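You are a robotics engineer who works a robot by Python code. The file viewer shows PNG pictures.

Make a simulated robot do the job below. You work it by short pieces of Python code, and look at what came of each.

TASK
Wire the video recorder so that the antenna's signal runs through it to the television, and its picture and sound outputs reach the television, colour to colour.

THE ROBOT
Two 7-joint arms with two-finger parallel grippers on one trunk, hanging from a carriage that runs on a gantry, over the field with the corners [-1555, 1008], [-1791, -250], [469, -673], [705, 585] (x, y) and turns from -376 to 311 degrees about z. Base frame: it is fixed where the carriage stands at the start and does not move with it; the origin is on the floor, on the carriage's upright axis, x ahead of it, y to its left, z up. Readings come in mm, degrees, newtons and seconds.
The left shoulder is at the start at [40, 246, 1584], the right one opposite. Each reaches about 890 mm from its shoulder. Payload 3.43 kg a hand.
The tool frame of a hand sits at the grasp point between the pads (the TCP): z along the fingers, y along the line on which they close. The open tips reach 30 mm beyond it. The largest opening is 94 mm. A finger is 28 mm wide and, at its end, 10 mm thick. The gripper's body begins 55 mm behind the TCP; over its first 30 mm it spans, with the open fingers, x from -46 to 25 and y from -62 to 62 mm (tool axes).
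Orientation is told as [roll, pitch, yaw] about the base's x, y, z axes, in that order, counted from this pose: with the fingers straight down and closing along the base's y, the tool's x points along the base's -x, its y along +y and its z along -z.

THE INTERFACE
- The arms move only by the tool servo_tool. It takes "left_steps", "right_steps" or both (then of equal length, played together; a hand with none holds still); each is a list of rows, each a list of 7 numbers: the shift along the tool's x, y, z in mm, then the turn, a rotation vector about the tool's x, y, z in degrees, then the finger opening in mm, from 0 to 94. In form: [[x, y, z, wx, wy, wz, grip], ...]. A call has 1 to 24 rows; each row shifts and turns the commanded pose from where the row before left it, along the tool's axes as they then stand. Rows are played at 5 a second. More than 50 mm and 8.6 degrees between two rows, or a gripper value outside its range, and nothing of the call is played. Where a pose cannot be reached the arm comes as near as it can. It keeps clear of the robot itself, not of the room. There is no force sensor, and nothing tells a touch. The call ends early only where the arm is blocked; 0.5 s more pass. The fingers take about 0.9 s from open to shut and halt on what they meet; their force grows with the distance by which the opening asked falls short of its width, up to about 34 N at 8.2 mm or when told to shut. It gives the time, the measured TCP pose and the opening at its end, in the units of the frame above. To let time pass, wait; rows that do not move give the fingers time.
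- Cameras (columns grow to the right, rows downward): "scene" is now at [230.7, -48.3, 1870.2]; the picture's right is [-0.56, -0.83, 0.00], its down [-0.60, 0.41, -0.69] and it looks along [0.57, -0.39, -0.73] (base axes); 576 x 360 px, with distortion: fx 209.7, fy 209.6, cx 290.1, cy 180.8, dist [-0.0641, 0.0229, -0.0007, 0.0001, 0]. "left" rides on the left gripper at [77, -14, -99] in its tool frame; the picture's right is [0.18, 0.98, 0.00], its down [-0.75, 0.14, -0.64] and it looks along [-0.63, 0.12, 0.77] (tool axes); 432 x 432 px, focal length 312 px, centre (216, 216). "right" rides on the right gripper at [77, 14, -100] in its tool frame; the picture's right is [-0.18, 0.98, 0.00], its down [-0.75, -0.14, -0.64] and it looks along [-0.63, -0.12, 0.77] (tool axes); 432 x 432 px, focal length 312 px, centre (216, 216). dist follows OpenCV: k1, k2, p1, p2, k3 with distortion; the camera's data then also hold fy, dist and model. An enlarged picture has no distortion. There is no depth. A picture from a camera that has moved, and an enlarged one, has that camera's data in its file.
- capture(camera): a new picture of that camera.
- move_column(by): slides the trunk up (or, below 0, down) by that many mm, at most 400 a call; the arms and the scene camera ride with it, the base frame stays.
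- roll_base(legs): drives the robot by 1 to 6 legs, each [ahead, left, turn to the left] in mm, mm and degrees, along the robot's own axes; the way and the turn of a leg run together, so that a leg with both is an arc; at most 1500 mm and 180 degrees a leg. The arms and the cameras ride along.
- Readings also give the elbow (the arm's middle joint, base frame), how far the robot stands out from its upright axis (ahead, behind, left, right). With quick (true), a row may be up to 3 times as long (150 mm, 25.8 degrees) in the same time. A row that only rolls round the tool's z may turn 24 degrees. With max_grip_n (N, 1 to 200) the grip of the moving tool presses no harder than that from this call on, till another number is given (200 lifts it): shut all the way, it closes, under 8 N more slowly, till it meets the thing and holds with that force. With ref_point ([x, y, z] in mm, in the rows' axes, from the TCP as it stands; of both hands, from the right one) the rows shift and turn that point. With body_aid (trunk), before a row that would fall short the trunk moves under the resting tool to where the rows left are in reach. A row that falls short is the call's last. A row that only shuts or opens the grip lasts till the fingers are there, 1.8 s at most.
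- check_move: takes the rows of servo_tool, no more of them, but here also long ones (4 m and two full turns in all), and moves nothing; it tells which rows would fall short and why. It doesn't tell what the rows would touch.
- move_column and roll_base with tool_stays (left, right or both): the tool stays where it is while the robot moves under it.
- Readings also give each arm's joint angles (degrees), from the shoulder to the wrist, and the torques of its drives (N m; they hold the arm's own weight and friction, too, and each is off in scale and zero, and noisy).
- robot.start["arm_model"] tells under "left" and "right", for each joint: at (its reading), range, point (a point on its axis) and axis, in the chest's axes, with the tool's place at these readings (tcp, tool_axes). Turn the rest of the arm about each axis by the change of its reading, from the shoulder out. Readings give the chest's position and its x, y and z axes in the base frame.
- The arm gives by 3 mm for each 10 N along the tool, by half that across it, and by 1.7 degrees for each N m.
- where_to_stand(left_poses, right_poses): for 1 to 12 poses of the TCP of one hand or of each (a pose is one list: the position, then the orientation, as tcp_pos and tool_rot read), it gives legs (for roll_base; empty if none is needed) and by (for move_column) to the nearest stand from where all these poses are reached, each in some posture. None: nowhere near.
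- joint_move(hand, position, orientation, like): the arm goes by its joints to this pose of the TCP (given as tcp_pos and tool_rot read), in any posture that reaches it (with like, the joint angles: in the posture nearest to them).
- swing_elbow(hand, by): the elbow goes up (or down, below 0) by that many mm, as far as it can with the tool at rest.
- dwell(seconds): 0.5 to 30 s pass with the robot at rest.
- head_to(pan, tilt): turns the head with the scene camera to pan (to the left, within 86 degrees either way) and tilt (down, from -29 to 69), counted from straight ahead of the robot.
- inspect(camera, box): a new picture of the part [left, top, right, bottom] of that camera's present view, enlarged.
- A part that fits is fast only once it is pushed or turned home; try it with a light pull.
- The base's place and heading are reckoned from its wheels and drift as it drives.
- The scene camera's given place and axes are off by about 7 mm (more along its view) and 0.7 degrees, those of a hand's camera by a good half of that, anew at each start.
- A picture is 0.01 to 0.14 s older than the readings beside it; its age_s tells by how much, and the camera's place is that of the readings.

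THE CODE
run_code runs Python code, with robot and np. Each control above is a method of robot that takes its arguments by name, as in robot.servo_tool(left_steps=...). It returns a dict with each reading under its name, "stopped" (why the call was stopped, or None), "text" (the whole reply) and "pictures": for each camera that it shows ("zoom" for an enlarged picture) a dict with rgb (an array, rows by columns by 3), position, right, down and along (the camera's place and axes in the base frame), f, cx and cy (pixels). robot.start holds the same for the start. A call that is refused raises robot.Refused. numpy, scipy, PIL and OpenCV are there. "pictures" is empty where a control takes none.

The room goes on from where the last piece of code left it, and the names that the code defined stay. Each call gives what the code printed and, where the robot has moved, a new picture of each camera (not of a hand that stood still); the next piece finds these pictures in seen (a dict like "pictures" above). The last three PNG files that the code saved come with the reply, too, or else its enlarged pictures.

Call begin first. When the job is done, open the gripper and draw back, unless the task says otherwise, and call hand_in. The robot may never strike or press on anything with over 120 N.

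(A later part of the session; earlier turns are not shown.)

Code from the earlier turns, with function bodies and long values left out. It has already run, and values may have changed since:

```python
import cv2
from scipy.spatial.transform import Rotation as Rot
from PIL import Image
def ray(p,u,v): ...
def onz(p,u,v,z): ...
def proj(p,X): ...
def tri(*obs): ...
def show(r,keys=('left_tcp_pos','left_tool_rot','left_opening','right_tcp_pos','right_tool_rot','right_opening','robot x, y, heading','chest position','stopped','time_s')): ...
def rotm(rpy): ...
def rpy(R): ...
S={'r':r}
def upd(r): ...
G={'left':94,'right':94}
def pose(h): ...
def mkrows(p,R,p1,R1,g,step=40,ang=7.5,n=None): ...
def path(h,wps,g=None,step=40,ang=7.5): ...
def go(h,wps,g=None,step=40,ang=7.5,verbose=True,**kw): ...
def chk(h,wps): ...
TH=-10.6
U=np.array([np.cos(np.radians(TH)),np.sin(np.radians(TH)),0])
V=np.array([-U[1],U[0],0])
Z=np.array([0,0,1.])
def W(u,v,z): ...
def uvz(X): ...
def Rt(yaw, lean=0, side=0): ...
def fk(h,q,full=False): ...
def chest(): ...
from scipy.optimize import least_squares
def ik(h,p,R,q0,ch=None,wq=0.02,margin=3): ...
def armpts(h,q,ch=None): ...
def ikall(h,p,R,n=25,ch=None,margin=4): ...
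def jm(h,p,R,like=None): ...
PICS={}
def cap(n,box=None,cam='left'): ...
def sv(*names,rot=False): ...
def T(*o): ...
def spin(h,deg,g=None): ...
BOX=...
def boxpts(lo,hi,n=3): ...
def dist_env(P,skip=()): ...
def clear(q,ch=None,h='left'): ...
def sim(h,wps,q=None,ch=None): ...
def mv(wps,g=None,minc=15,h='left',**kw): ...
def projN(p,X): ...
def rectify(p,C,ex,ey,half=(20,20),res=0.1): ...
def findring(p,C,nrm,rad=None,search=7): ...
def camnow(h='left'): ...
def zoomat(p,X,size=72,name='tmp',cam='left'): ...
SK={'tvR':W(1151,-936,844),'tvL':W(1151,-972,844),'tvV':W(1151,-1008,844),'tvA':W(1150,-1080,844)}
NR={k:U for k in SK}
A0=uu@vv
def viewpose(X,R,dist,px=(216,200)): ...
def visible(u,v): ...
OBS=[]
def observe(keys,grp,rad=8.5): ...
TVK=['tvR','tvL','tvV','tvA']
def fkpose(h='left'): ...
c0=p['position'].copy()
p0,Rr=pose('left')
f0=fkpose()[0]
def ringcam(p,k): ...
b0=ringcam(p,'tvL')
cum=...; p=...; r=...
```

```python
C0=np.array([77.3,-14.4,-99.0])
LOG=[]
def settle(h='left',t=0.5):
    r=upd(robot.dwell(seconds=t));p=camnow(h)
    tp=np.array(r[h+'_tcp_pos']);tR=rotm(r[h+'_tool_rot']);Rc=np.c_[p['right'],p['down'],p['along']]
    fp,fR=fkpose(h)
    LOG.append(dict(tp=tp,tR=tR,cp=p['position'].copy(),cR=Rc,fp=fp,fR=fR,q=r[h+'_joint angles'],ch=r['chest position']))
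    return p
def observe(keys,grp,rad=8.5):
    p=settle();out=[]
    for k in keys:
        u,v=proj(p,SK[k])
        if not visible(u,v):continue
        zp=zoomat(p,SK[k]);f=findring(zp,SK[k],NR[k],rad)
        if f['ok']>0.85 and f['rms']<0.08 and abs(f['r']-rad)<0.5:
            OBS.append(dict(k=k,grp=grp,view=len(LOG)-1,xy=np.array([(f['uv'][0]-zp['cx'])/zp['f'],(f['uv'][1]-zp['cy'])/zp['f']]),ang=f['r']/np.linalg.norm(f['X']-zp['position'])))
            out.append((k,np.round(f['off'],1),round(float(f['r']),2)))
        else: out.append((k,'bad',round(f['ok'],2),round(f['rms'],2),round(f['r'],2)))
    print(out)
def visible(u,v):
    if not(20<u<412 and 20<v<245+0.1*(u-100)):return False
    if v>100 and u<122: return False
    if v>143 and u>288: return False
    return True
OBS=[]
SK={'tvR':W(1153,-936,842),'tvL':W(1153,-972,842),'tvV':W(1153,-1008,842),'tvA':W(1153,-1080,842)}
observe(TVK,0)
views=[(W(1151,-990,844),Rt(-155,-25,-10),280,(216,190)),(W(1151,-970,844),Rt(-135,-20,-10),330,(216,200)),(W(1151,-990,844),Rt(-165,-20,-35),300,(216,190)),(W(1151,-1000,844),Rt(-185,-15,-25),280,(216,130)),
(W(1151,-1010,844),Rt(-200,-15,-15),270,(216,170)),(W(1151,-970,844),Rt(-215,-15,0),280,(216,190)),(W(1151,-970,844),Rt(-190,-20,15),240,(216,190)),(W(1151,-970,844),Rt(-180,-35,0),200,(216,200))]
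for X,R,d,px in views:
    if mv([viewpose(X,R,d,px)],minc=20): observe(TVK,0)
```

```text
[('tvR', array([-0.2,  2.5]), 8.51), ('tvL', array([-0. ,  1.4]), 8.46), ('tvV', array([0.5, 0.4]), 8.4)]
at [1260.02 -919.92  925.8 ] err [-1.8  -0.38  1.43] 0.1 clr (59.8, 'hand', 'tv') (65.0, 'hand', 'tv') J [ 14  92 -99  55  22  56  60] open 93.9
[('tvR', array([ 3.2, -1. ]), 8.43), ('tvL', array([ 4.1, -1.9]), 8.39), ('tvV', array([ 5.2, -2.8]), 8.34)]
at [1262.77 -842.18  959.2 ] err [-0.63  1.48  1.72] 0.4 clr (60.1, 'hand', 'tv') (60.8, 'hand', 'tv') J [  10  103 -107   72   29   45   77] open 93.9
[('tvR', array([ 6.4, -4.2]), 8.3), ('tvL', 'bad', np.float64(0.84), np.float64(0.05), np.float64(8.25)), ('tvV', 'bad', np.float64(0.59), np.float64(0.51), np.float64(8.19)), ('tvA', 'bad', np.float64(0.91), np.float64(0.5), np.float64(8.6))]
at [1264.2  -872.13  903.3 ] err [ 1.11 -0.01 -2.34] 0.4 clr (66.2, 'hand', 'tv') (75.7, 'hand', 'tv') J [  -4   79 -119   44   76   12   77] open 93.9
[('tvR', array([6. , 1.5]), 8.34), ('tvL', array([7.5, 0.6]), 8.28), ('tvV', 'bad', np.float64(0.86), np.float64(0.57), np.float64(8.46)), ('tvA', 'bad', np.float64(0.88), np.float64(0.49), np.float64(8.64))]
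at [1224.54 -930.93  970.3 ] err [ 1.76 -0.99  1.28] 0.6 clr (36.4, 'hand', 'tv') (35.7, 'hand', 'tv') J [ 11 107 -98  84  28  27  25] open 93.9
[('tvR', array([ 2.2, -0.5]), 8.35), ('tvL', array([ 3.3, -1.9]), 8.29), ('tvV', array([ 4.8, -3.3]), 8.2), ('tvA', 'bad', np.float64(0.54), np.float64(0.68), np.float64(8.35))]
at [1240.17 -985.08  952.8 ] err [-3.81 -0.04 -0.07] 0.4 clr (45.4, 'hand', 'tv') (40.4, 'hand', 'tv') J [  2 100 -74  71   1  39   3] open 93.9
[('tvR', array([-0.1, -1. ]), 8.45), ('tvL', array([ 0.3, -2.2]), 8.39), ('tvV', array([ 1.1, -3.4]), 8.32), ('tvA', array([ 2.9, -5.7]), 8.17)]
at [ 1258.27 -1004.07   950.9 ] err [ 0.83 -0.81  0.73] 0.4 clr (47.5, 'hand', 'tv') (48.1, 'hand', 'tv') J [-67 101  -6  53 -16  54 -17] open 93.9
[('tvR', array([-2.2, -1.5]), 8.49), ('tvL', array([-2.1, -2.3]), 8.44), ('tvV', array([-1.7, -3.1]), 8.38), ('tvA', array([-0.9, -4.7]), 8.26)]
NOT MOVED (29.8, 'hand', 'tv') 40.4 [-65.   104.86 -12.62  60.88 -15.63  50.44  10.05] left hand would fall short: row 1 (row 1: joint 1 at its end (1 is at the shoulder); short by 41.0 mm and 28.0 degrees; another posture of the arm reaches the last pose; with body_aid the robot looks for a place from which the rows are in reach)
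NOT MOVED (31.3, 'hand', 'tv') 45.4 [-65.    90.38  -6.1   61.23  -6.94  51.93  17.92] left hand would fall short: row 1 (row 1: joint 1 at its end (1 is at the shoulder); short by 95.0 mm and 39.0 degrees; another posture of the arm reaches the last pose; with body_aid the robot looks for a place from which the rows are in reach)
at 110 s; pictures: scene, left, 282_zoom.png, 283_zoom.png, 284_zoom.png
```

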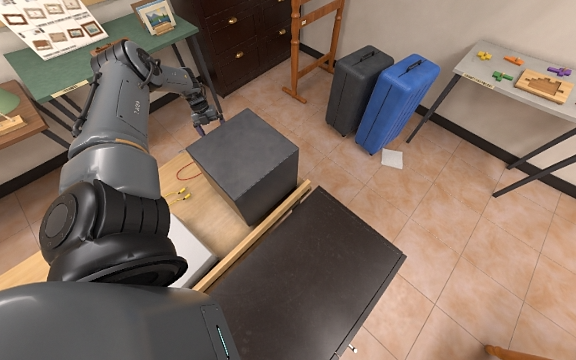

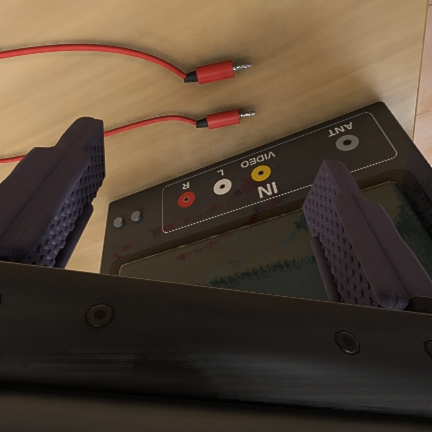

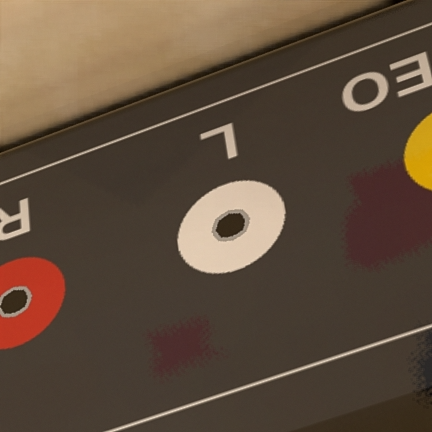

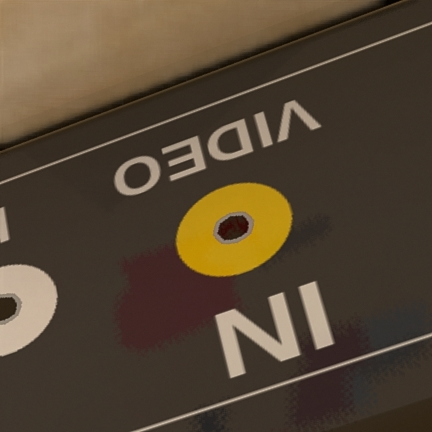

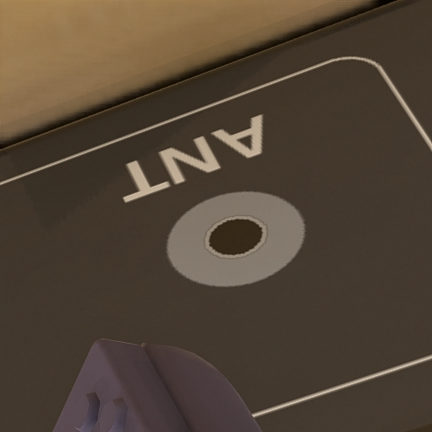

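```python
def rv2m(v): return Rot.from_rotvec(np.radians(v)).as_matrix()
def m2rv(M): return np.degrees(Rot.from_matrix(M).as_rotvec())
def orth(M): a,b,c=np.linalg.svd(M);return a@c
def logstats():
    a=np.array([l['tR'].T@(l['cp']-l['tp']) for l in LOG]);b=np.array([m2rv(A0.T@l['tR'].T@orth(l['cR'])) for l in LOG])
    c=np.array([l['fp']-l['tp'] for l in LOG]);d=np.array([m2rv(l['fR']@l['tR'].T) for l in LOG])
    for x in (a,b,c,d):print(x.mean(0),x.std(0))
logstats()
def fused(l):
    Rs=Rot.from_matrix([l['tR'],orth(l['cR'])@A0.T,l['fR']]).mean().as_matrix()
    return (l['tp']+l['cp']-Rs@C0+l['fp'])/3,Rs
HE={'c':C0.copy(),'A':A0.copy()}
def bundle(obs,verbose=True):
    views=sorted({o['view'] for o in obs});keys=sorted({(o['k'],o['grp']) for o in obs})
    F={v:fused(LOG[v]) for v in views}
    x0=np.r_[np.zeros(6),8.5,np.concatenate([SK[k] for k,g in keys]),np.zeros(6*len(views))];nk=len(keys)
    def f(x):
        c=C0+x[:3];A=A0@rv2m(x[3:6]);P=x[7:7+3*nk].reshape(-1,3);D=x[7+3*nk:].reshape(-1,6)
        res=[x[:3]/3,x[3:6]/0.4,(D[:,:3]/0.5).ravel(),(D[:,3:]/0.08).ravel()]
        cams={}
        for i,v in enumerate(views):
            p,R=F[v];R=R@rv2m(D[i,3:]);cams[v]=(p+D[i,:3]+R@c,R@A)
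        for o in obs:
            pc,Rc=cams[o['view']];d=Rc.T@(P[keys.index((o['k'],o['grp']))]-pc)
            res.append((d[:2]/d[2]-o['xy'])/0.0003);res.append([(x[6]/np.linalg.norm(d)/o['ang']-1)/0.004])
        return np.concatenate(res)
    s=least_squares(f,x0);x=s.x;cov=np.linalg.inv(s.jac.T@s.jac);sd=np.sqrt(np.diag(cov))
    if verbose:
        print('chi',2*s.cost,len(s.fun)-len(x),'HE',x[:7],sd[:7])
        for i,k in enumerate(keys):print(k,uvz(x[7+3*i:10+3*i]),sd[7+3*i:10+3*i])
        print('view corr rms',x[7+3*nk:].reshape(-1,6).std(0))
    return x,{k:x[7+3*i:10+3*i] for i,k in enumerate(keys)}
x,P=bundle(OBS)
```

```text
[ 77.12 -15.37 -99.19] [0.81 0.93 0.68]
[-0.04 -0.16 -0.18] [0.07 0.07 0.06]
[-0.25  0.44 -0.15] [1.16 1.24 1.01]
[-0.03 -0.08 -0.02] [0.11 0.06 0.07]
chi 38.21728239356664 47 HE [-6.73  2.85  5.88  0.45 -0.15 -0.13  8.43] [1.24 1.22 1.5  0.15 0.23 0.28 0.05]
('tvA', 0) [ 1141.8  -1082.64   837.78] [0.89 0.97 1.15]
('tvL', 0) [1145.18 -974.6   837.85] [0.54 0.57 1.  ]
('tvR', 0) [1145.99 -938.95  837.59] [0.53 0.56 1.01]
('tvV', 0) [ 1144.33 -1010.23   838.08] [0.59 0.66 1.02]
view corr rms [0.27 0.15 0.37 0.02 0.03 0.01]
at 110 s; pictures: none, as the robot has not moved
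```

```python
A0=A0@rv2m([-0.04,-0.16,-0.18]);C0=np.array([77.1,-14.6,-99.1])
x,P=bundle(OBS)
HE={'c':C0+x[:3],'A':A0@rv2m(x[3:6])}
for k in TVK: SK[k]=P[(k,0)]
d=SK['tvR']-SK['tvA'];d[2]=0;d/=np.linalg.norm(d)
for k in TVK: NR[k]=np.cross(d,Z)
print(uvz(NR['tvA']))
mv([(W(1280,-930,1080),Rt(-200,0,0))])
r=upd(robot.swing_elbow(hand='left',by=-150));print(r['text'])
```

```text
chi 38.066310604954374 47 HE [-6.58  3.21  5.95  0.48 -0.08 -0.07  8.43] [1.24 1.22 1.5  0.15 0.23 0.28 0.05]
('tvA', 0) [ 1141.81 -1082.6    837.68] [0.89 0.97 1.15]
('tvL', 0) [1145.17 -974.57  837.87] [0.54 0.57 1.  ]
('tvR', 0) [1145.97 -938.92  837.65] [0.53 0.56 1.01]
('tvV', 0) [ 1144.32 -1010.19   838.06] [0.59 0.66 1.02]
view corr rms [0.27 0.14 0.37 0.02 0.03 0.01]
[ 1.   -0.03  0.  ]
at [1282.8  -927.45 1078.1 ] err [ 2.8   2.55 -1.9 ] 0.4 clr (51.9, 'hand', 'tv') (106.5, 'hand', 'tv') J [-12 123 -71  86  -5  37   4] open 93.9
time_s: 115.0
left_tcp_pos: [1090.3, -1147.8, 1078.1]
left_tool_rot: [-0.1, 0.4, 149.4]
left_opening: 93.9
left_joint angles: [82.3, 110.6, -94.1, 72.2, -79.9, 5.8, -41.5]
left_joint torques: [-0.37, 2.97, 9.14, -1.86, 0.16, 0.16, 0.03]
left_elbow: [995.6, -885.0, 1389.3]
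right_tcp_pos: [100.2, -937.7, 1279.5]
right_tool_rot: [-81.5, -0.1, 85.3]
right_opening: 93.9
right_joint angles: [75.0, 69.0, -74.9, 106.3, -44.9, 70.3, -41.9]
right_joint torques: [15.67, 3.88, 7.32, 0.41, 1.8, 0.72, -0.05]
right_elbow: [-113.6, -582.8, 1348.2]
trunk travel left (down, up): [-533.0, 248.0]
robot x, y, heading: [459.7, -666.6, -116.9]
stands out: [544.0, 128.0, 886.0, 626.0]
chest position: [459.6, -665.4, 1381.0]
chest axes: [[-0.4541, -0.891, 0.0], [0.891, -0.4541, 0.0], [0.0, 0.0, 1.0]]
head pan, tilt: [60.1, 62.1]
at 115 s; pictures: scene, left
```

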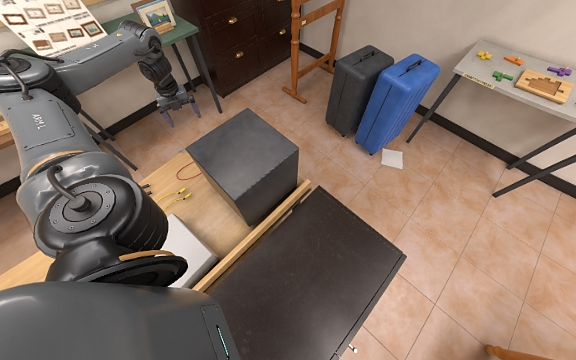

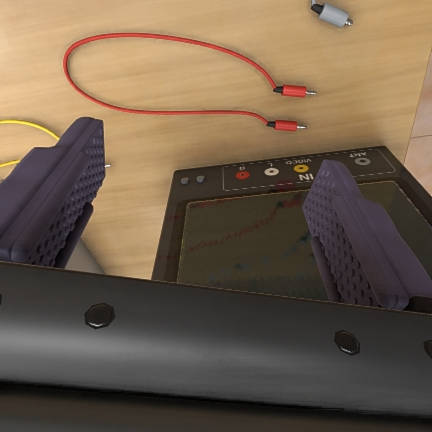

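```python
def fix(p,l=None):
    l=LOG[-1] if l is None else l
    tp,R=fused(l);Rc=R@HE['A'];q=dict(p)
    q.update(position=tp+R@HE['c'],right=Rc[:,0],down=Rc[:,1],along=Rc[:,2],tcp=(tp,R),view=len(LOG)-1);return q
def look(name=None):
    p=fix(settle())
    if name:PICS[name]=p
    return p
def zoom(box,name=None):
    z=fix(robot.inspect(camera='left',box=[int(round(b)) for b in box])['pictures']['zoom'])
    if name:PICS[name]=z
    return z
def zoomat(p,X,size=72,name='tmp'):
    u,v=proj(p,X);l=int(np.clip(round(u-size/2),0,432-size));t=int(np.clip(round(v-size/2),0,432-size))
    return zoom([l,t,l+size,t+size],name)
_pose=pose
def pose(h):
    if h=='left':
        r=S['r'];fp,fR=fkpose(h);tp=np.array(r['left_tcp_pos'])
        return (fp+tp)/2,Rot.from_matrix([fR,rotm(r['left_tool_rot'])]).mean().as_matrix()
    return _pose(h)
MASK=np.zeros((432,432),np.uint8);cv2.fillPoly(MASK,[np.array([(0,0),(431,0),(431,250),(385,195),(345,155),(322,155),(300,205),(322,290),(75,262),(108,190),(107,113),(75,113),(50,142),(25,145),(0,180)])],255)
def ortho(pics,u0=950,u1=1500,v0=-1220,v1=-80,z=800,res=1.0,name='ortho.png'):
    us=np.arange(u1,u0,-res);vs=np.arange(v1,v0,-res)
    X=us[:,None,None]*U+vs[None,:,None]*V+z*Z
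    out=np.zeros(X.shape,np.uint8);best=np.full(X.shape[:2],-1.)
    for p in pics:
        uv=projN(p,X).astype(np.float32);im=cv2.remap(p['rgb'],uv[...,0],uv[...,1],cv2.INTER_CUBIC)
        m=cv2.remap(MASK,uv[...,0],uv[...,1],cv2.INTER_NEAREST)>0 if p['f']<330 else (uv.min(-1)>0)&(uv.max(-1)<431)
        d=X-p['position'];m&=(d@p['along']>0);w=np.where(m,p['f']*np.abs(d[...,2])/np.linalg.norm(d,axis=-1)**2,-1)
        out[w>best]=im[w>best];best=np.maximum(best,w)
    out=np.ascontiguousarray(out);st=50 if res<0.6 else 100
    for u in range(int(np.ceil(u0/st))*st,u1,st):
        y=int((u1-u)/res);cv2.line(out,(0,y),(12,y),(0,0,255),1);cv2.putText(out,str(u),(14,y+4),0,0.4,(0,0,255),1)
        for v in range(int(np.ceil(v0/st))*st,v1,st): cv2.drawMarker(out,(int((v1-v)/res),y),(0,0,255),0,5,1)
    for v in range(int(np.ceil(v0/st))*st,v1,st):
        x=int((v1-v)/res);cv2.putText(out,str(v),(x-20,12),0,0.4,(0,0,255),1)
    Image.fromarray(out).save(name);return out
look('m0')
for i,(p,R) in enumerate([(W(1340,-1000,1100),Rt(-175,22)),(W(1340,-760,1100),Rt(-175,22))]):
    if mv([(p,R)]): look(f'm{i+1}')
ortho([PICS[k] for k in ('m1','m2') if k in PICS])
```

```text
at [ 1338.11 -1000.37  1101.14] err [-1.89 -0.37  1.14] 0.4 clr (126.6, 'hand', 'tv') (142.9, 'hand', 'tv') J [ 71 102 -83  66 -74 -13 -13] open 93.9
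at [1340.26 -762.05 1101.02] err [ 0.26 -2.05  1.02] 0.4 clr (144.0, 'hand', 'tv') (157.5, 'hand', 'tv') J [ 76 139 -97  97 -62 -11 -20] open 93.9
at 120 s; pictures: scene, left, ortho.png
```

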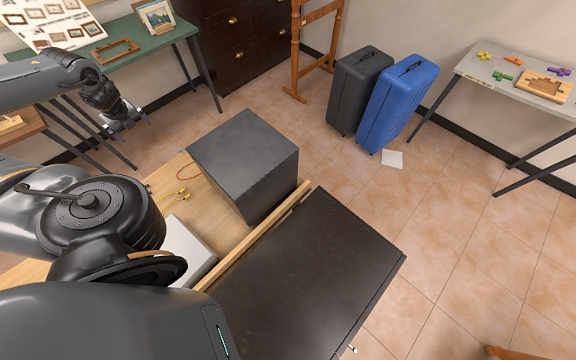

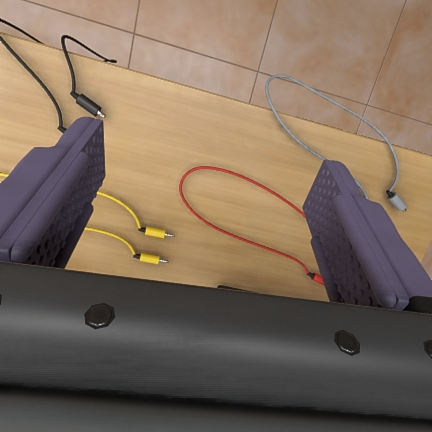

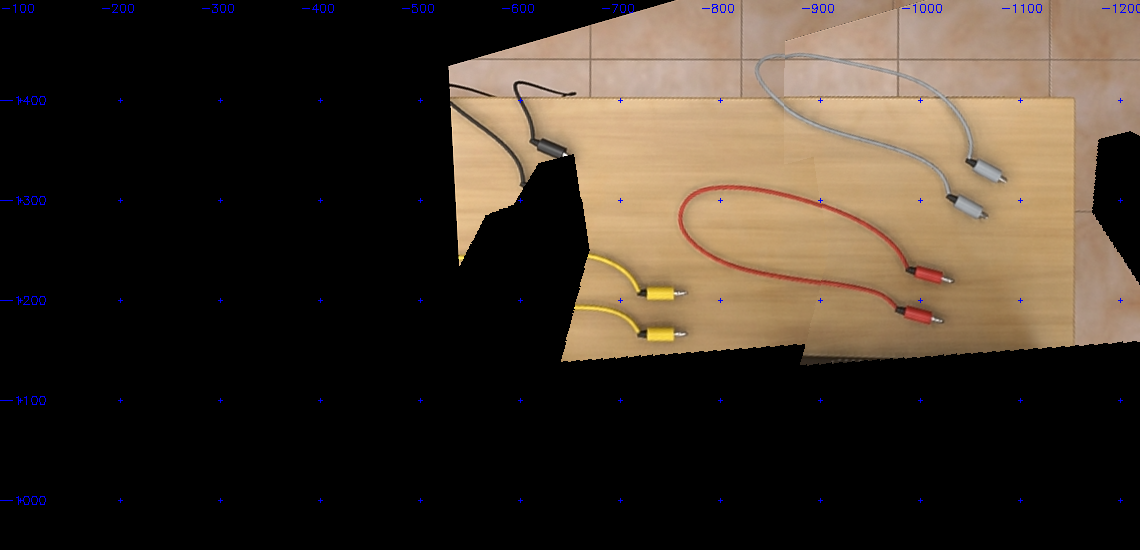

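```python
BOX['table']=([740,-1152,700],[1402,-40,798])
def turn(h_to,stays=None):
    d=h_to+TH-S['r']['robot x, y, heading'][2]
    kw={'tool_stays':stays} if stays else {}
    r=upd(robot.roll_base(legs=[[0,0,float(d)]],**kw));print(r['stopped'],r['robot x, y, heading'],uvz(pose('left')[0]),r['left_joint angles'],[l for l in r['text'].split('\n') if 'reach' in l or 'bump' in l]);return r
turn(-62,'left')
look('m3')
for i,(p,R) in enumerate([(W(1330,-560,1100),Rt(-175,22)),(W(1290,-370,1100),Rt(-175,22))]):
    if mv([(p,R)]): look(f'm{i+4}')
o=ortho([PICS[k] for k in ('m1','m3','m4','m5') if k in PICS])
```

```text
None [461.1, -661.7, -72.6] [1340.69 -761.54 1100.33] [77.2, 66.2, -76.2, 75.1, -82.6, -25.8, -17.2] []
at [1330.15 -561.33 1099.66] err [ 0.15 -1.33 -0.34] 0.3 clr (173.1, 'upper', 'rod') (171.8, 'upper', 'rod') J [ 73  99 -81 101 -72 -18 -23] open 93.9
at [1291.56 -370.09 1098.53] err [ 1.56 -0.09 -1.47] 0.2 clr (148.3, 'upper', 'rod') (153.8, 'upper', 'rod') J [ 73 128 -92 109 -55 -10 -42] open 93.9
at 131 s; pictures: scene, right, left, ortho.png
```

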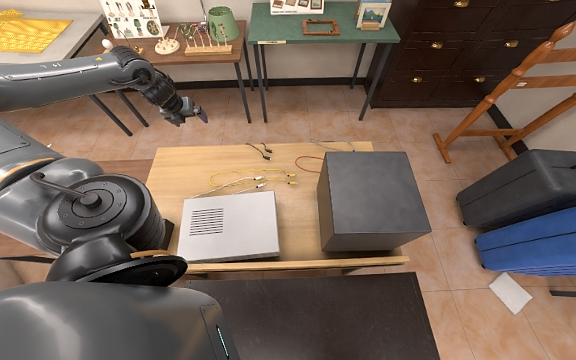

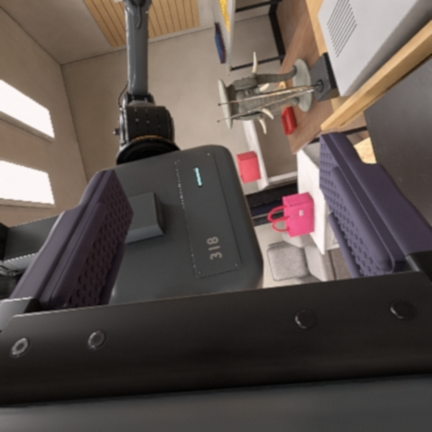

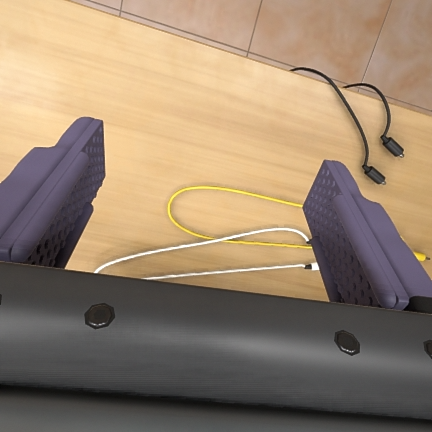

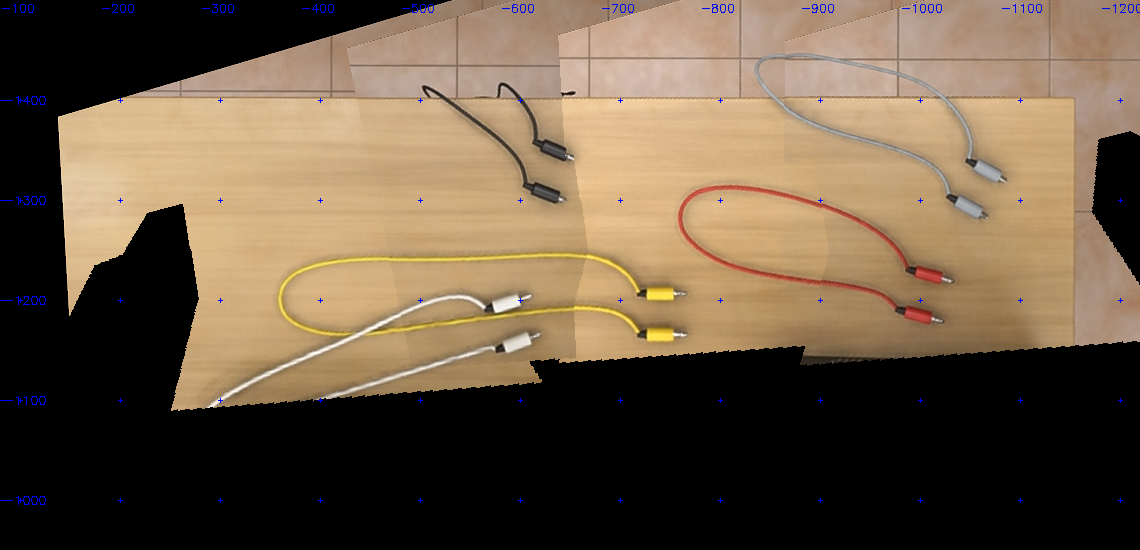

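```python
if mv([(W(1420,-560,1050),Rt(-180,12))]): look('b0');zoom([140,0,330,190],'b0z')
sv('b0z')
```

```text
at [1418.01 -558.13 1049.78] err [-1.99  1.87 -0.22] 0.2 clr (157.2, 'upper', 'rod') (196.0, 'upper', 'rod') J [ 70  83 -80  62 -71  -5 -49] open 93.9
at 133 s; pictures: scene, left, b0z.png
```

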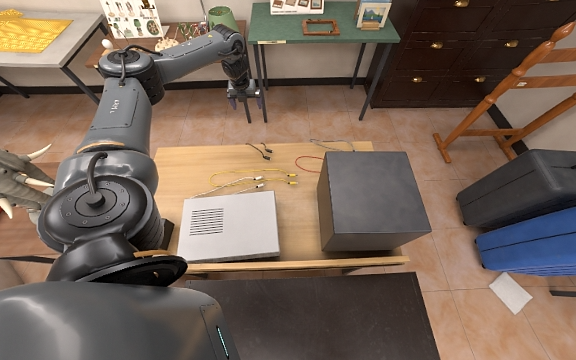

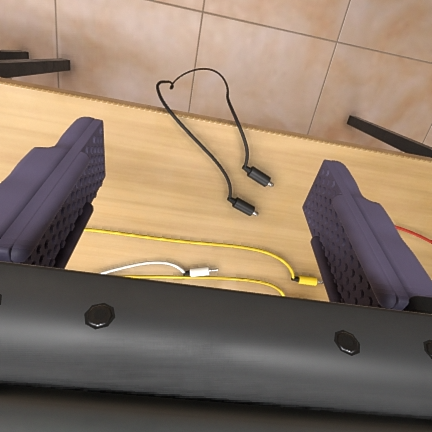

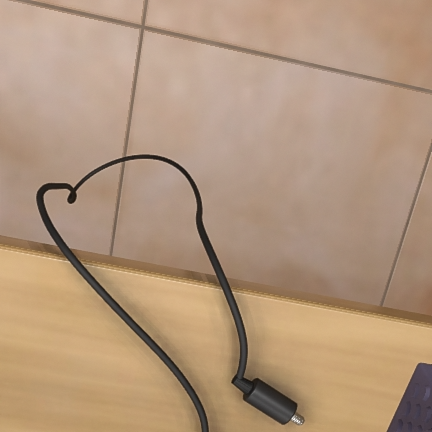

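```python
def refix(p):
    Rr=orth(np.c_[p['right'],p['down'],p['along']]);R=Rr@A0.T;tp=p['position']-R@C0;Rc=R@HE['A'];q=dict(p)
    q.update(position=tp+R@HE['c'],right=Rc[:,0],down=Rc[:,1],along=Rc[:,2]);return q
for k in ('a0','a1z','a2z','a3z','a3','a2','a1'): PICS[k+'c']=refix(PICS[k])
est={'vR':T(('a0c',131,222),('a1zc',315,301)),'vL':T(('a0c',102,222),('a1zc',248,294)),'iR':T(('a1zc',81,276),('a2zc',353,310)),'iL':T(('a1zc',11,268),('a2zc',288,297)),'aO':T(('a2zc',124,269),('a3zc',381,315)),'aI':T(('a2zc',35,253),('a3zc',297,323))}
print(est)
for k,v in est.items(): SK[k]=W(*v[0])
SK['vV']=2*SK['vL']-SK['vR'];SK['iV']=2*SK['iL']-SK['iR']
VK=['vR','vL','vV','iR','iL','iV','aO','aI']
d=SK['aI']-SK['vR'];d[2]=0;d/=np.linalg.norm(d)
for k in VK:NR[k]=np.cross(d,Z)
print(uvz(NR['vR']),uvz(onz(PICS['a3zc'],50,394,830)))
def observe(keys,grp,rad=8.43):
    p=look();out=[]
    for k in keys:
        u,v=proj(p,SK[k])
        if not visible(u,v):continue
        zp=zoomat(p,SK[k]);f=findring(zp,SK[k],NR[k],rad)
        if f['ok']>0.85 and f['rms']<0.08 and abs(f['r']-rad)<0.5:
            OBS.append(dict(k=k,grp=grp,view=len(LOG)-1,xy=np.array([(f['uv'][0]-zp['cx'])/zp['f'],(f['uv'][1]-zp['cy'])/zp['f']]),ang=f['r']/np.linalg.norm(f['X']-zp['position'])))
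            out.append(f"{k} {f['off'][0]:.1f} {f['off'][1]:.1f} r{f['r']:.2f}")
        else: out.append(f"{k} BAD {f['ok']:.2f} {f['rms']:.2f} {f['r']:.2f}")
    print(out)
def viewpose(X,R,dist,px=(216,200)):
    d=HE['A']@np.array([(px[0]-216)/312,(px[1]-216)/312,1]);d/=np.linalg.norm(d)
    return X-R@(HE['c']+d*dist),R
views=[(SK['vV'],Rt(-178,-25,0),270,(216,190)),(SK['vV'],Rt(-178,-25,0),200,(216,200)),(SK['vV'],Rt(-140,-20,-15),240,(216,190)),(SK['vV'],Rt(-215,-20,15),240,(216,190)),(SK['vV'],Rt(-180,-5,0),260,(216,200))]
for X,R,d,px in views:
    if mv([viewpose(X,R,d,px)],minc=20): observe(VK,1)
```

```text
{'vR': (array([1098.6 , -626.98,  838.76]), array([0.35, 0.35])), 'vL': (array([1095.7 , -591.61,  838.58]), array([0.41, 0.41])), 'iR': (array([1085.03, -504.2 ,  836.62]), array([0.22, 0.22])), 'iL': (array([1082.87, -468.01,  836.29]), array([0.03, 0.03])), 'aO': (array([1072.19, -381.26,  834.29]), array([0.04, 0.04])), 'aI': (array([1072.16, -336.11,  836.26]), array([0.1, 0.1]))}
[1.   0.09 0.  ] [ 986.05 -172.19  830.  ]
at [1219.96 -539.5   920.75] err [ 0.29 -2.46 -0.76] 0.2 clr (136.5, 'hand', 'vcr') (136.3, 'hand', 'vcr') J [ 51  80 -86  70 -71  24 -39] open 93.9
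['vL 0.2 -0.1 r8.37', 'vV 0.1 -0.1 r8.41', 'iR -0.6 0.6 r8.57']
at [1161.84 -542.76  880.56] err [-1.29  1.71  0.31] 0.4 clr (67.7, 'hand', 'vcr') (66.5, 'hand', 'vcr') J [ 43  81 -86  82 -59  21 -28] open 93.9
['vL 0.9 0.1 r8.31', 'vV 0.5 0.1 r8.37', 'iR -0.2 0.7 r8.57']
at [1161.58 -478.08  907.42] err [1.04 1.78 0.59] 0.4 clr (69.5, 'hand', 'vcr') (73.3, 'hand', 'vcr') J [ 37  99 -94  95 -30  28  13] open 93.9
['vR 3.6 -0.8 r8.27', 'vL 2.9 -0.7 r8.26', 'vV 2.4 -0.6 r8.30', 'iR -1.4 0.9 r8.55', 'iV -1.8 -0.4 r8.50']
at [1180.52 -607.35  906.62] err [-0.67  0.64  0.27] 0.2 clr (81.3, 'hand', 'vcr') (81.4, 'hand', 'vcr') J [ 61  68 -92  74 -80  10 -62] open 93.9
['vL -0.6 -0.8 r8.36', 'vV -0.8 -0.8 r8.40', 'iR 1.5 0.4 r8.62', 'iL 0.5 -0.3 r8.58']
at [1184.8  -539.35  947.08] err [0.69 0.28 0.34] 0.1 clr (97.8, 'hand', 'vcr') (117.2, 'hand', 'vcr') J [ 57  96 -92 104 -57   0 -21] open 93.9
['vL 1.0 -2.0 r8.31', 'vV 0.6 -1.7 r8.34', 'iR -0.1 1.0 r8.56']
at 144 s; pictures: scene, left, 356_zoom.png, 357_zoom.png, 358_zoom.png
```

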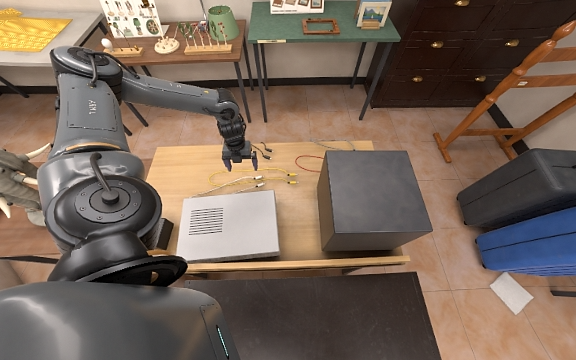

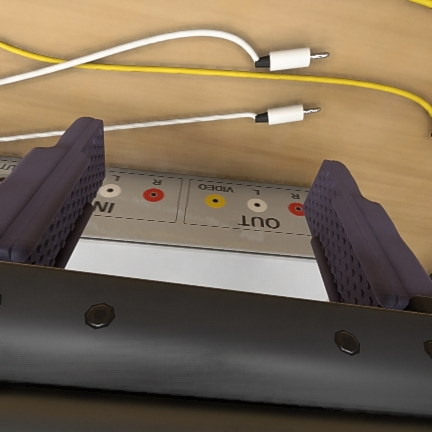

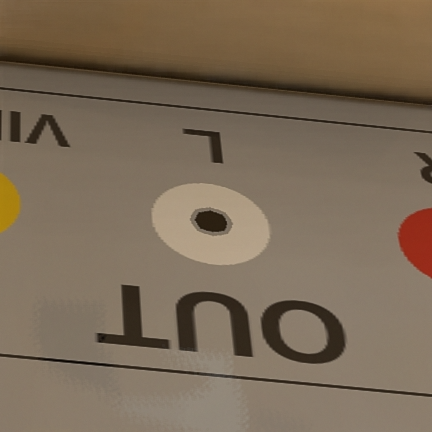

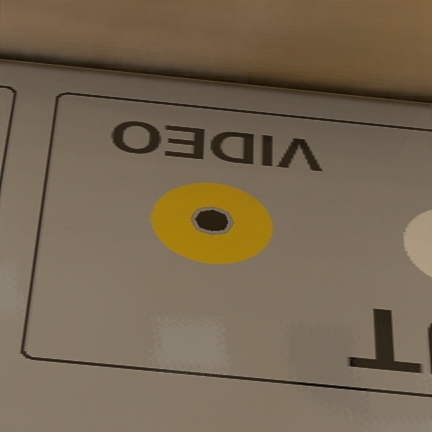

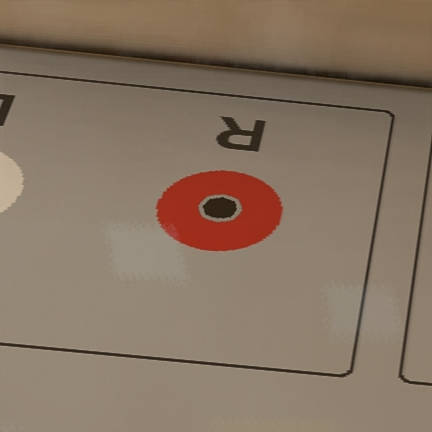

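```python
SK['ant']=W(986,-172,830);NR['ant']=W(0.996,-0.085,0)
mid=(SK['aO']+SK['aI'])/2
views=[(SK['iR'],Rt(-178,-30,0),330,(216,190)),(SK['iL'],Rt(-180,0,0),250,(216,90)),(mid,Rt(-205,-20,10),230,(216,190)),(mid,Rt(-175,-25,0),200,(216,200)),(mid,Rt(-150,-20,-10),240,(216,190))]
for X,R,d,px in views:
    if mv([viewpose(X,R,d,px)],minc=20): observe(VK,1)
x,P=bundle(OBS)
```

```text
at [1271.58 -477.94  935.99] err [-0.61 -0.27  1.55] 0.4 clr (148.4, 'hand', 'vcr') (157.5, 'hand', 'table') J [  62   70 -107   38  -83   42  -65] open 93.9
['vV 1.6 -0.3 r8.41', 'iR 0.2 -0.1 r8.54', 'iL -0.2 -0.5 r8.51', 'iV -0.7 -1.0 r8.52']
at [1086.92 -466.02  981.3 ] err [ 0.88  0.09 -0.37] 0.2 clr (130.9, 'hand', 'vcr') (138.0, 'hand', 'vcr') J [  58  114 -102  130  -50  -14  -19] open 93.9
['vL BAD 0.77 0.54 8.67', 'vV BAD 0.72 0.57 8.56', 'iR 0.0 -0.6 r8.45', 'iL -0.3 -2.3 r8.41', 'iV -1.2 -4.0 r8.40', 'aO BAD 0.66 0.67 8.41', 'aI -0.3 1.6 r8.66']
at [1156.37 -387.76  901.8 ] err [-1.73  0.83 -0.38] 0.3 clr (70.2, 'hand', 'vcr') (68.9, 'hand', 'vcr') J [  50   96 -103   91  -56   14  -61] open 93.9
['aO 1.4 -0.3 r8.74', 'aI 0.3 -0.7 r8.59']
at [1143.33 -344.78  878.83] err [ 1.44 -0.26  1.41] 0.4 clr (54.1, 'hand', 'vcr') (55.8, 'hand', 'vcr') J [  48   97 -114   85  -40   29  -36] open 93.9
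['aO -0.9 -0.3 r8.73', 'aI -0.0 -0.0 r8.59']
at [1150.11 -298.82  907.59] err [-0.2  -0.96 -0.51] 0.3 clr (68.6, 'hand', 'vcr') (80.9, 'hand', 'vcr') J [  51  107 -122   87  -27   35  -13] open 93.9
['iV 0.5 -1.3 r8.43', 'aO -3.6 0.9 r8.70', 'aI -0.9 0.3 r8.55']
chi 88.8613203015542 122 HE [-5.06  3.79  4.49  0.56 -0.17 -0.31  8.54] [0.56 0.62 0.84 0.09 0.11 0.11 0.02]
('aI', 1) [1074.18 -336.5   836.95] [0.44 0.45 0.77]
('aO', 1) [1077.67 -381.37  836.97] [0.41 0.41 0.75]
('iL', 1) [1083.99 -468.38  836.64] [0.36 0.39 0.74]
('iR', 1) [1086.74 -504.29  836.67] [0.36 0.39 0.73]
('iV', 1) [1081.38 -432.46  836.79] [0.37 0.4  0.74]
('tvA', 0) [ 1141.34 -1084.52   835.72] [0.63 0.48 0.85]
('tvL', 0) [1144.55 -975.05  836.28] [0.39 0.43 0.73]
('tvR', 0) [1145.36 -938.94  836.23] [0.39 0.43 0.73]
('tvV', 0) [ 1143.73 -1011.15   836.33] [0.41 0.43 0.74]
('vL', 1) [1093.54 -592.07  836.71] [0.42 0.42 0.75]
('vR', 1) [1095.45 -629.4   835.94] [0.86 0.93 0.93]
('vV', 1) [1090.77 -556.2   836.7 ] [0.39 0.4  0.74]
view corr rms [0.31 0.29 0.37 0.02 0.03 0.01]
at 153 s; pictures: scene, left, 395_zoom.png, 396_zoom.png, 397_zoom.png
```

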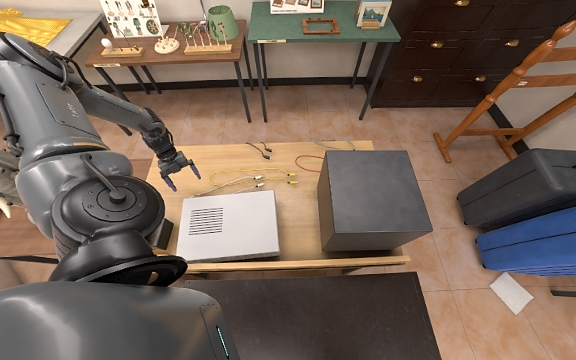

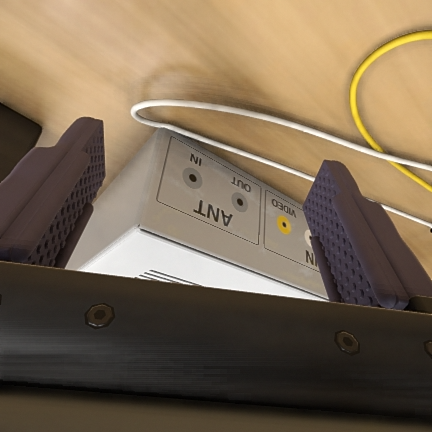

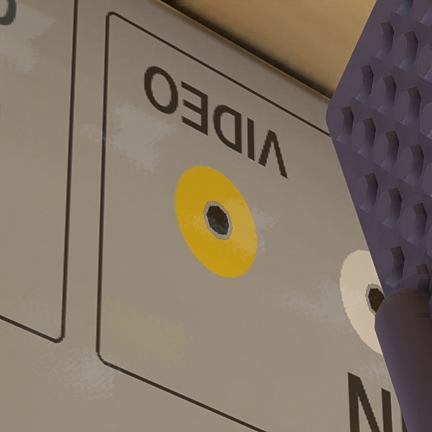

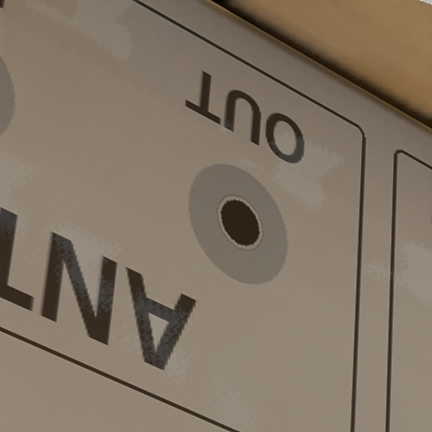

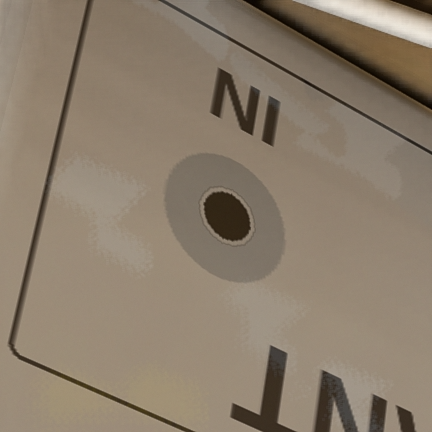

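```python
HE={'c':C0+x[:3],'A':A0@rv2m(x[3:6])};print(HE['c'])
for (k,g),v in P.items(): SK[k]=v
SK['vR']=2*SK['vL']-SK['vV']
d=SK['aI']-SK['vR'];d[2]=0;d/=np.linalg.norm(d)
for k in VK:NR[k]=np.cross(d,Z)
d=SK['tvR']-SK['tvA'];d[2]=0;d/=np.linalg.norm(d)
for k in TVK: NR[k]=np.cross(d,Z)
print(uvz(NR['vR']),uvz(NR['tvA']))
mv([(W(1240,-330,930),Rt(-170,0))])
def grip(g,**kw):
    G['left']=g;r=upd(robot.servo_tool(left_steps=[[0,0,0,0,0,0,g]],**kw));r=upd(robot.dwell(seconds=0.6));return r['left_opening']
ims=[]
for g in (60,30,14,0):
    o=grip(g);look();z=zoom([140,80,300,240] if g<50 else [100,80,320,300],f'f{g}');PICS[f'f{g}']['open']=o;ims.append(z['rgb']);print(o)
Image.fromarray(np.vstack([np.hstack(ims[:2]),np.hstack(ims[2:])])).save('fing.png')
```

```text
[ 72.04 -10.81 -94.61]
[1.   0.08 0.  ] [ 1.   -0.03  0.  ]
at [1239.93 -330.22  929.92] err [-0.07 -0.22 -0.08] 0.4 clr (96.4, 'hand', 'vcr') (122.6, 'hand', 'vcr') J [  48  109 -106   92  -33   11  -32] open 93.9
59.9
30.2
13.8
0.0
at 162 s; pictures: scene, left, fing.png
```

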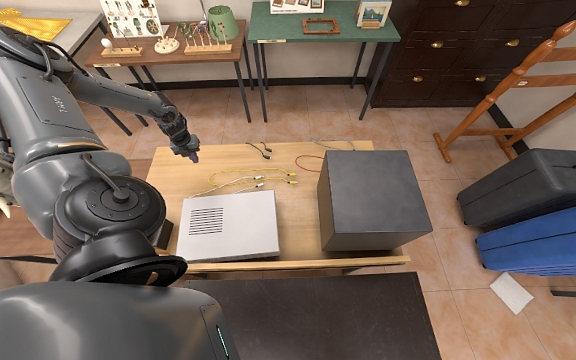

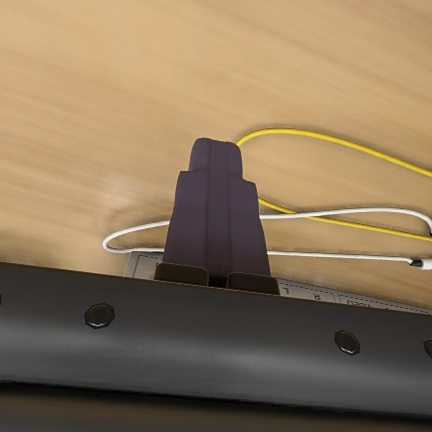

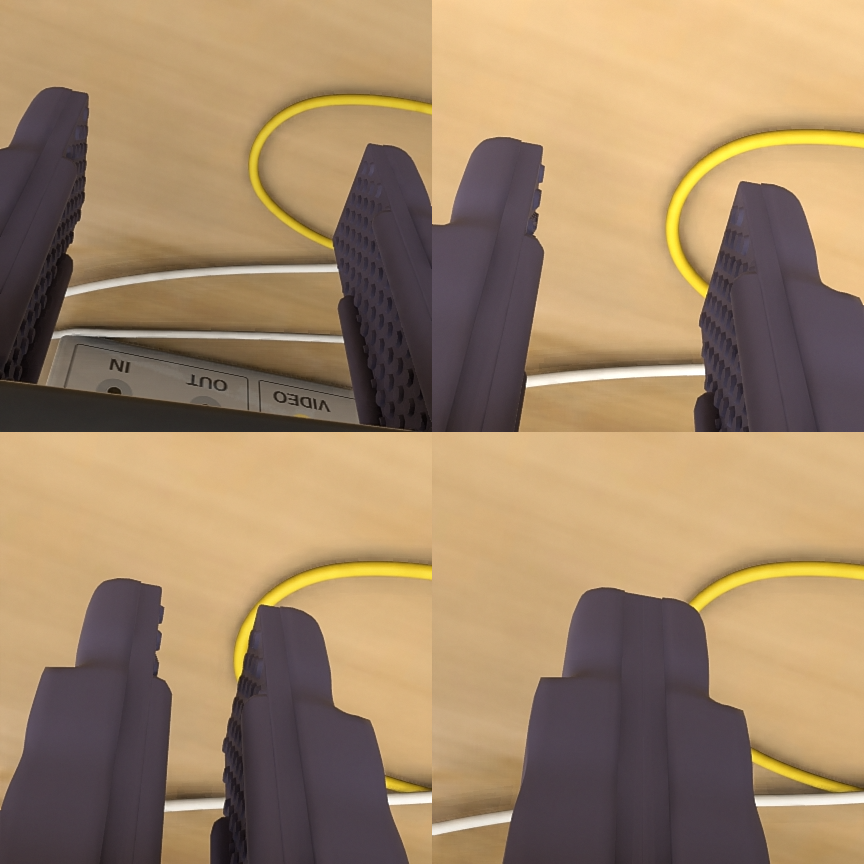

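```python
def toolray(p,u,v):
    d=HE['A']@np.array([(u-p['cx'])/p['f'],(v-p['cy'])/p['f'],1]);return HE['c'].copy(),d/np.linalg.norm(d)
def ftri(obs):
    A=np.zeros((3,3));b=np.zeros(3);L=[]
    for n,sg,u,v in obs:
        o,d=toolray(PICS[n],u,v);o=o-np.array([0,sg*PICS[n]['open']/2,0]);M=np.eye(3)-np.outer(d,d);A+=M;b+=M@o;L.append((o,M))
    X=np.linalg.solve(A,b);return X,np.array([np.linalg.norm(M@(X-o)) for o,M in L])
print('tip near corner',ftri([('f60',-1,89,93),('f60',1,367,144),('f30',-1,543-432,145),('f30',1,739-432,182),('f14',-1,162,586-432),('f14',1,258,605-432)]))
def ony(p,u,v,y):
    o,d=toolray(p,u,v);return o+d*(y-o[1])/d[1]
print('far corner',ony(PICS['f60'],333,235,30),ony(PICS['f60'],367,144,30),ony(PICS['f60'],342,296,30))
print('step',ftri([('f30',1,822-432,283),('f14',1,333,707-432),('f0',1,709-432,700-432)]),ftri([('f14',1,371,719-432),('f0',1,744-432,710-432)]))
grip(94);look();z=zoom([290,145,410,265],'f94');z['open']=93.9;z2=zoom([20,105,140,225],'f94l');z2['open']=93.9
Image.fromarray(np.hstack([z2['rgb'],z['rgb']])).save('fing.png')
```

```text
tip near corner (array([15.57, -0.03, 24.55]), array([0.29, 0.26, 0.22, 0.22, 0.62, 0.58]))
far corner [-10.07  30.    25.55] [15.02 30.   25.33] [-11.99  30.     5.55]
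step (array([16.08,  8.83, -2.53]), array([0.28, 0.33, 0.3 ])) (array([ 22.79,  10.27, -14.81]), array([0.04, 0.04]))
at 165 s; pictures: scene, left, fing.png
```

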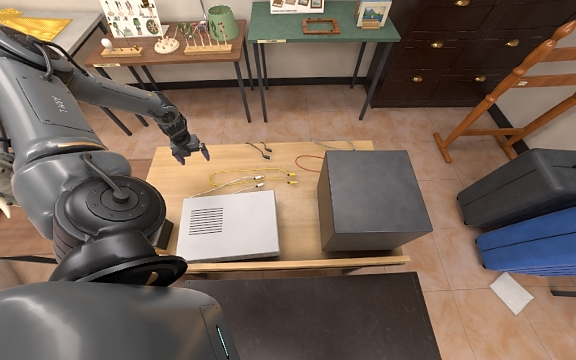

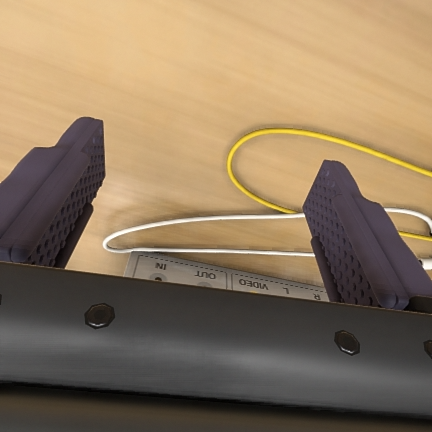

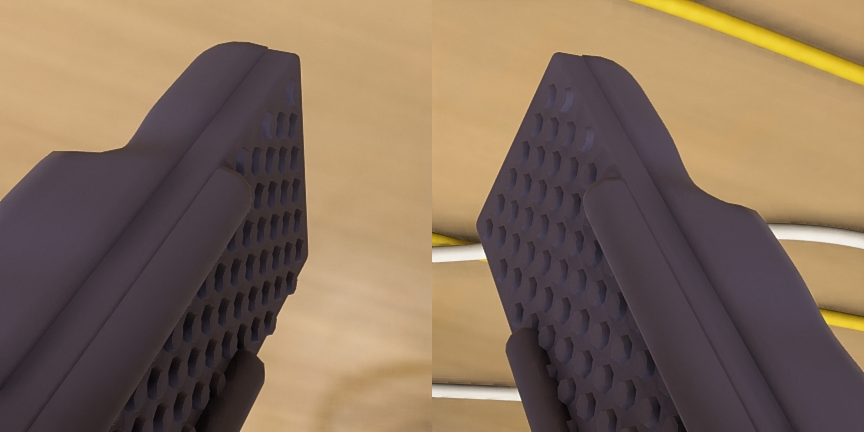

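```python
def tproj(p,X):
    d=(np.asarray(X)-HE['c'])@HE['A'];return np.stack([p['cx']+p['f']*d[...,0]/d[...,2],p['cy']+p['f']*d[...,1]/d[...,2]],-1)
def ffit(obs):
    f=lambda x:np.concatenate([tproj(PICS[n],[x[0],x[1]+sg*(PICS[n]['open']/2+x[3]),x[2]])-[u,v] for n,sg,u,v in obs])
    s=least_squares(f,[10,0,28,0]);return s.x,s.fun
print(ffit([('f60',-1,89,93),('f60',1,367,144),('f30',-1,543-432,145),('f30',1,739-432,182),('f14',-1,162,586-432),('f14',1,258,605-432),('f94l',-1,300,54),('f94',1,553-432,52)]))
print(ffit([('f60',1,333,237),('f94l',-1,309,250),('f94',1,476-432,223),('f30',1,699-432,320),('f60',-1,84,207)]))
```

```text
(array([13.66,  0.34, 28.64,  0.77]), array([-0.15,  0.57,  0.04, -0.9 , -0.68,  0.73,  0.82, -1.11,  0.37,  1.  , -0.18, -1.01, -0.08,  0.6 , -0.1 , -0.22]))
(array([-12.41,   0.36,  27.11,   0.32]), array([-1.15,  2.14, -0.65,  5.21,  0.27,  0.33,  0.8 , -3.99,  0.77, -7.  ]))
at 165 s; pictures: none, as the robot has not moved
```

```python
sc=robot.capture(camera='scene')['pictures']['scene'];print(uvz(sc['position']))
pt=W(1150,-720,1250);y=pt-sc['position'];y/=np.linalg.norm(y)
zt=-V-(-V@y)*y;zt/=np.linalg.norm(zt)
for sg in (1,-1):
    R=np.c_[np.cross(sg*y,zt),sg*y,zt];print(uvz(R[:,0]),sim('left',[(W(1250,-500,1100),Rt(-120,0,-20)),(pt,R)]));chk('left',[(W(1250,-500,1100),Rt(-120,0,-20)),(pt,R)])
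```

```text
[ 716.83 -713.21 1642.  ]
[-0.67 -0.   -0.74] ((27.9, 'upper', 'rod'), np.float64(0.0), array([ 119.85,  130.29, -125.62,  127.21,  -11.91,   23.41,  108.22]))
every row is in reach
[0.67 0.   0.74] ((109.1, 'upper', 'rod'), np.float64(0.0), array([  90.36,  119.92, -115.97,  127.16,   14.6 ,   23.28,  -64.36]))
every row is in reach
at 165 s; pictures: scene
```

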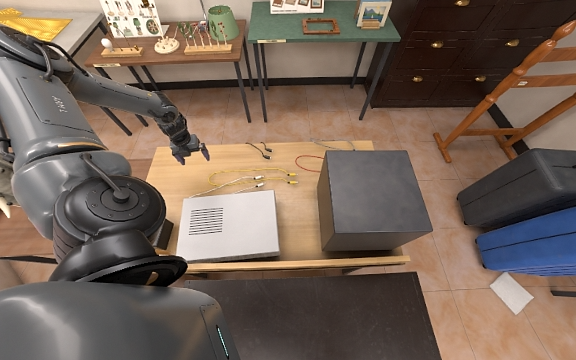

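```python
pt=W(1200,-800,1250);y=pt-sc['position'];y/=np.linalg.norm(y)
zt=-V-(-V@y)*y;zt/=np.linalg.norm(zt);R=np.c_[np.cross(-y,zt),-y,zt]
mv([(W(1270,-500,1100),Rt(-150,0,-20)),(pt,R)],g=14,minc=50)
p=look();tp,tR=p['tcp']
sc=robot.capture(camera='scene')['pictures']['scene'];u,v=proj(sc,tp-90*tR[:,2]);print(u,v)
zs=robot.inspect(camera='scene',box=[int(u-65),int(v-50),int(u+65),int(v+50)])['pictures']['zoom']
im,xs,ys=rectify(zs,tp-90*tR[:,2],tR[:,2],-tR[:,0],(160,130),0.35);im=np.ascontiguousarray(im)
for zz in range(-240,61,20):
    for xx in range(-100,121,20):
        c=(int((zz+90+160)/.35),int((130-xx)/.35));cv2.drawMarker(im,c,(255,0,0) if (zz and xx) else (0,255,0),0,5,1)
Image.fromarray(im).save('side.png')
```

```text
at [1203.44 -800.95 1252.03] err [ 3.44 -0.95  2.03] 0.4 clr (140.4, 'upper', 'rod') (157.7, 'upper', 'rod') J [  82   99 -111  109   29   26  -57] open 14.1
283.2653117407593 90.49913864570624
at 170 s; pictures: scene, left, side.png
```

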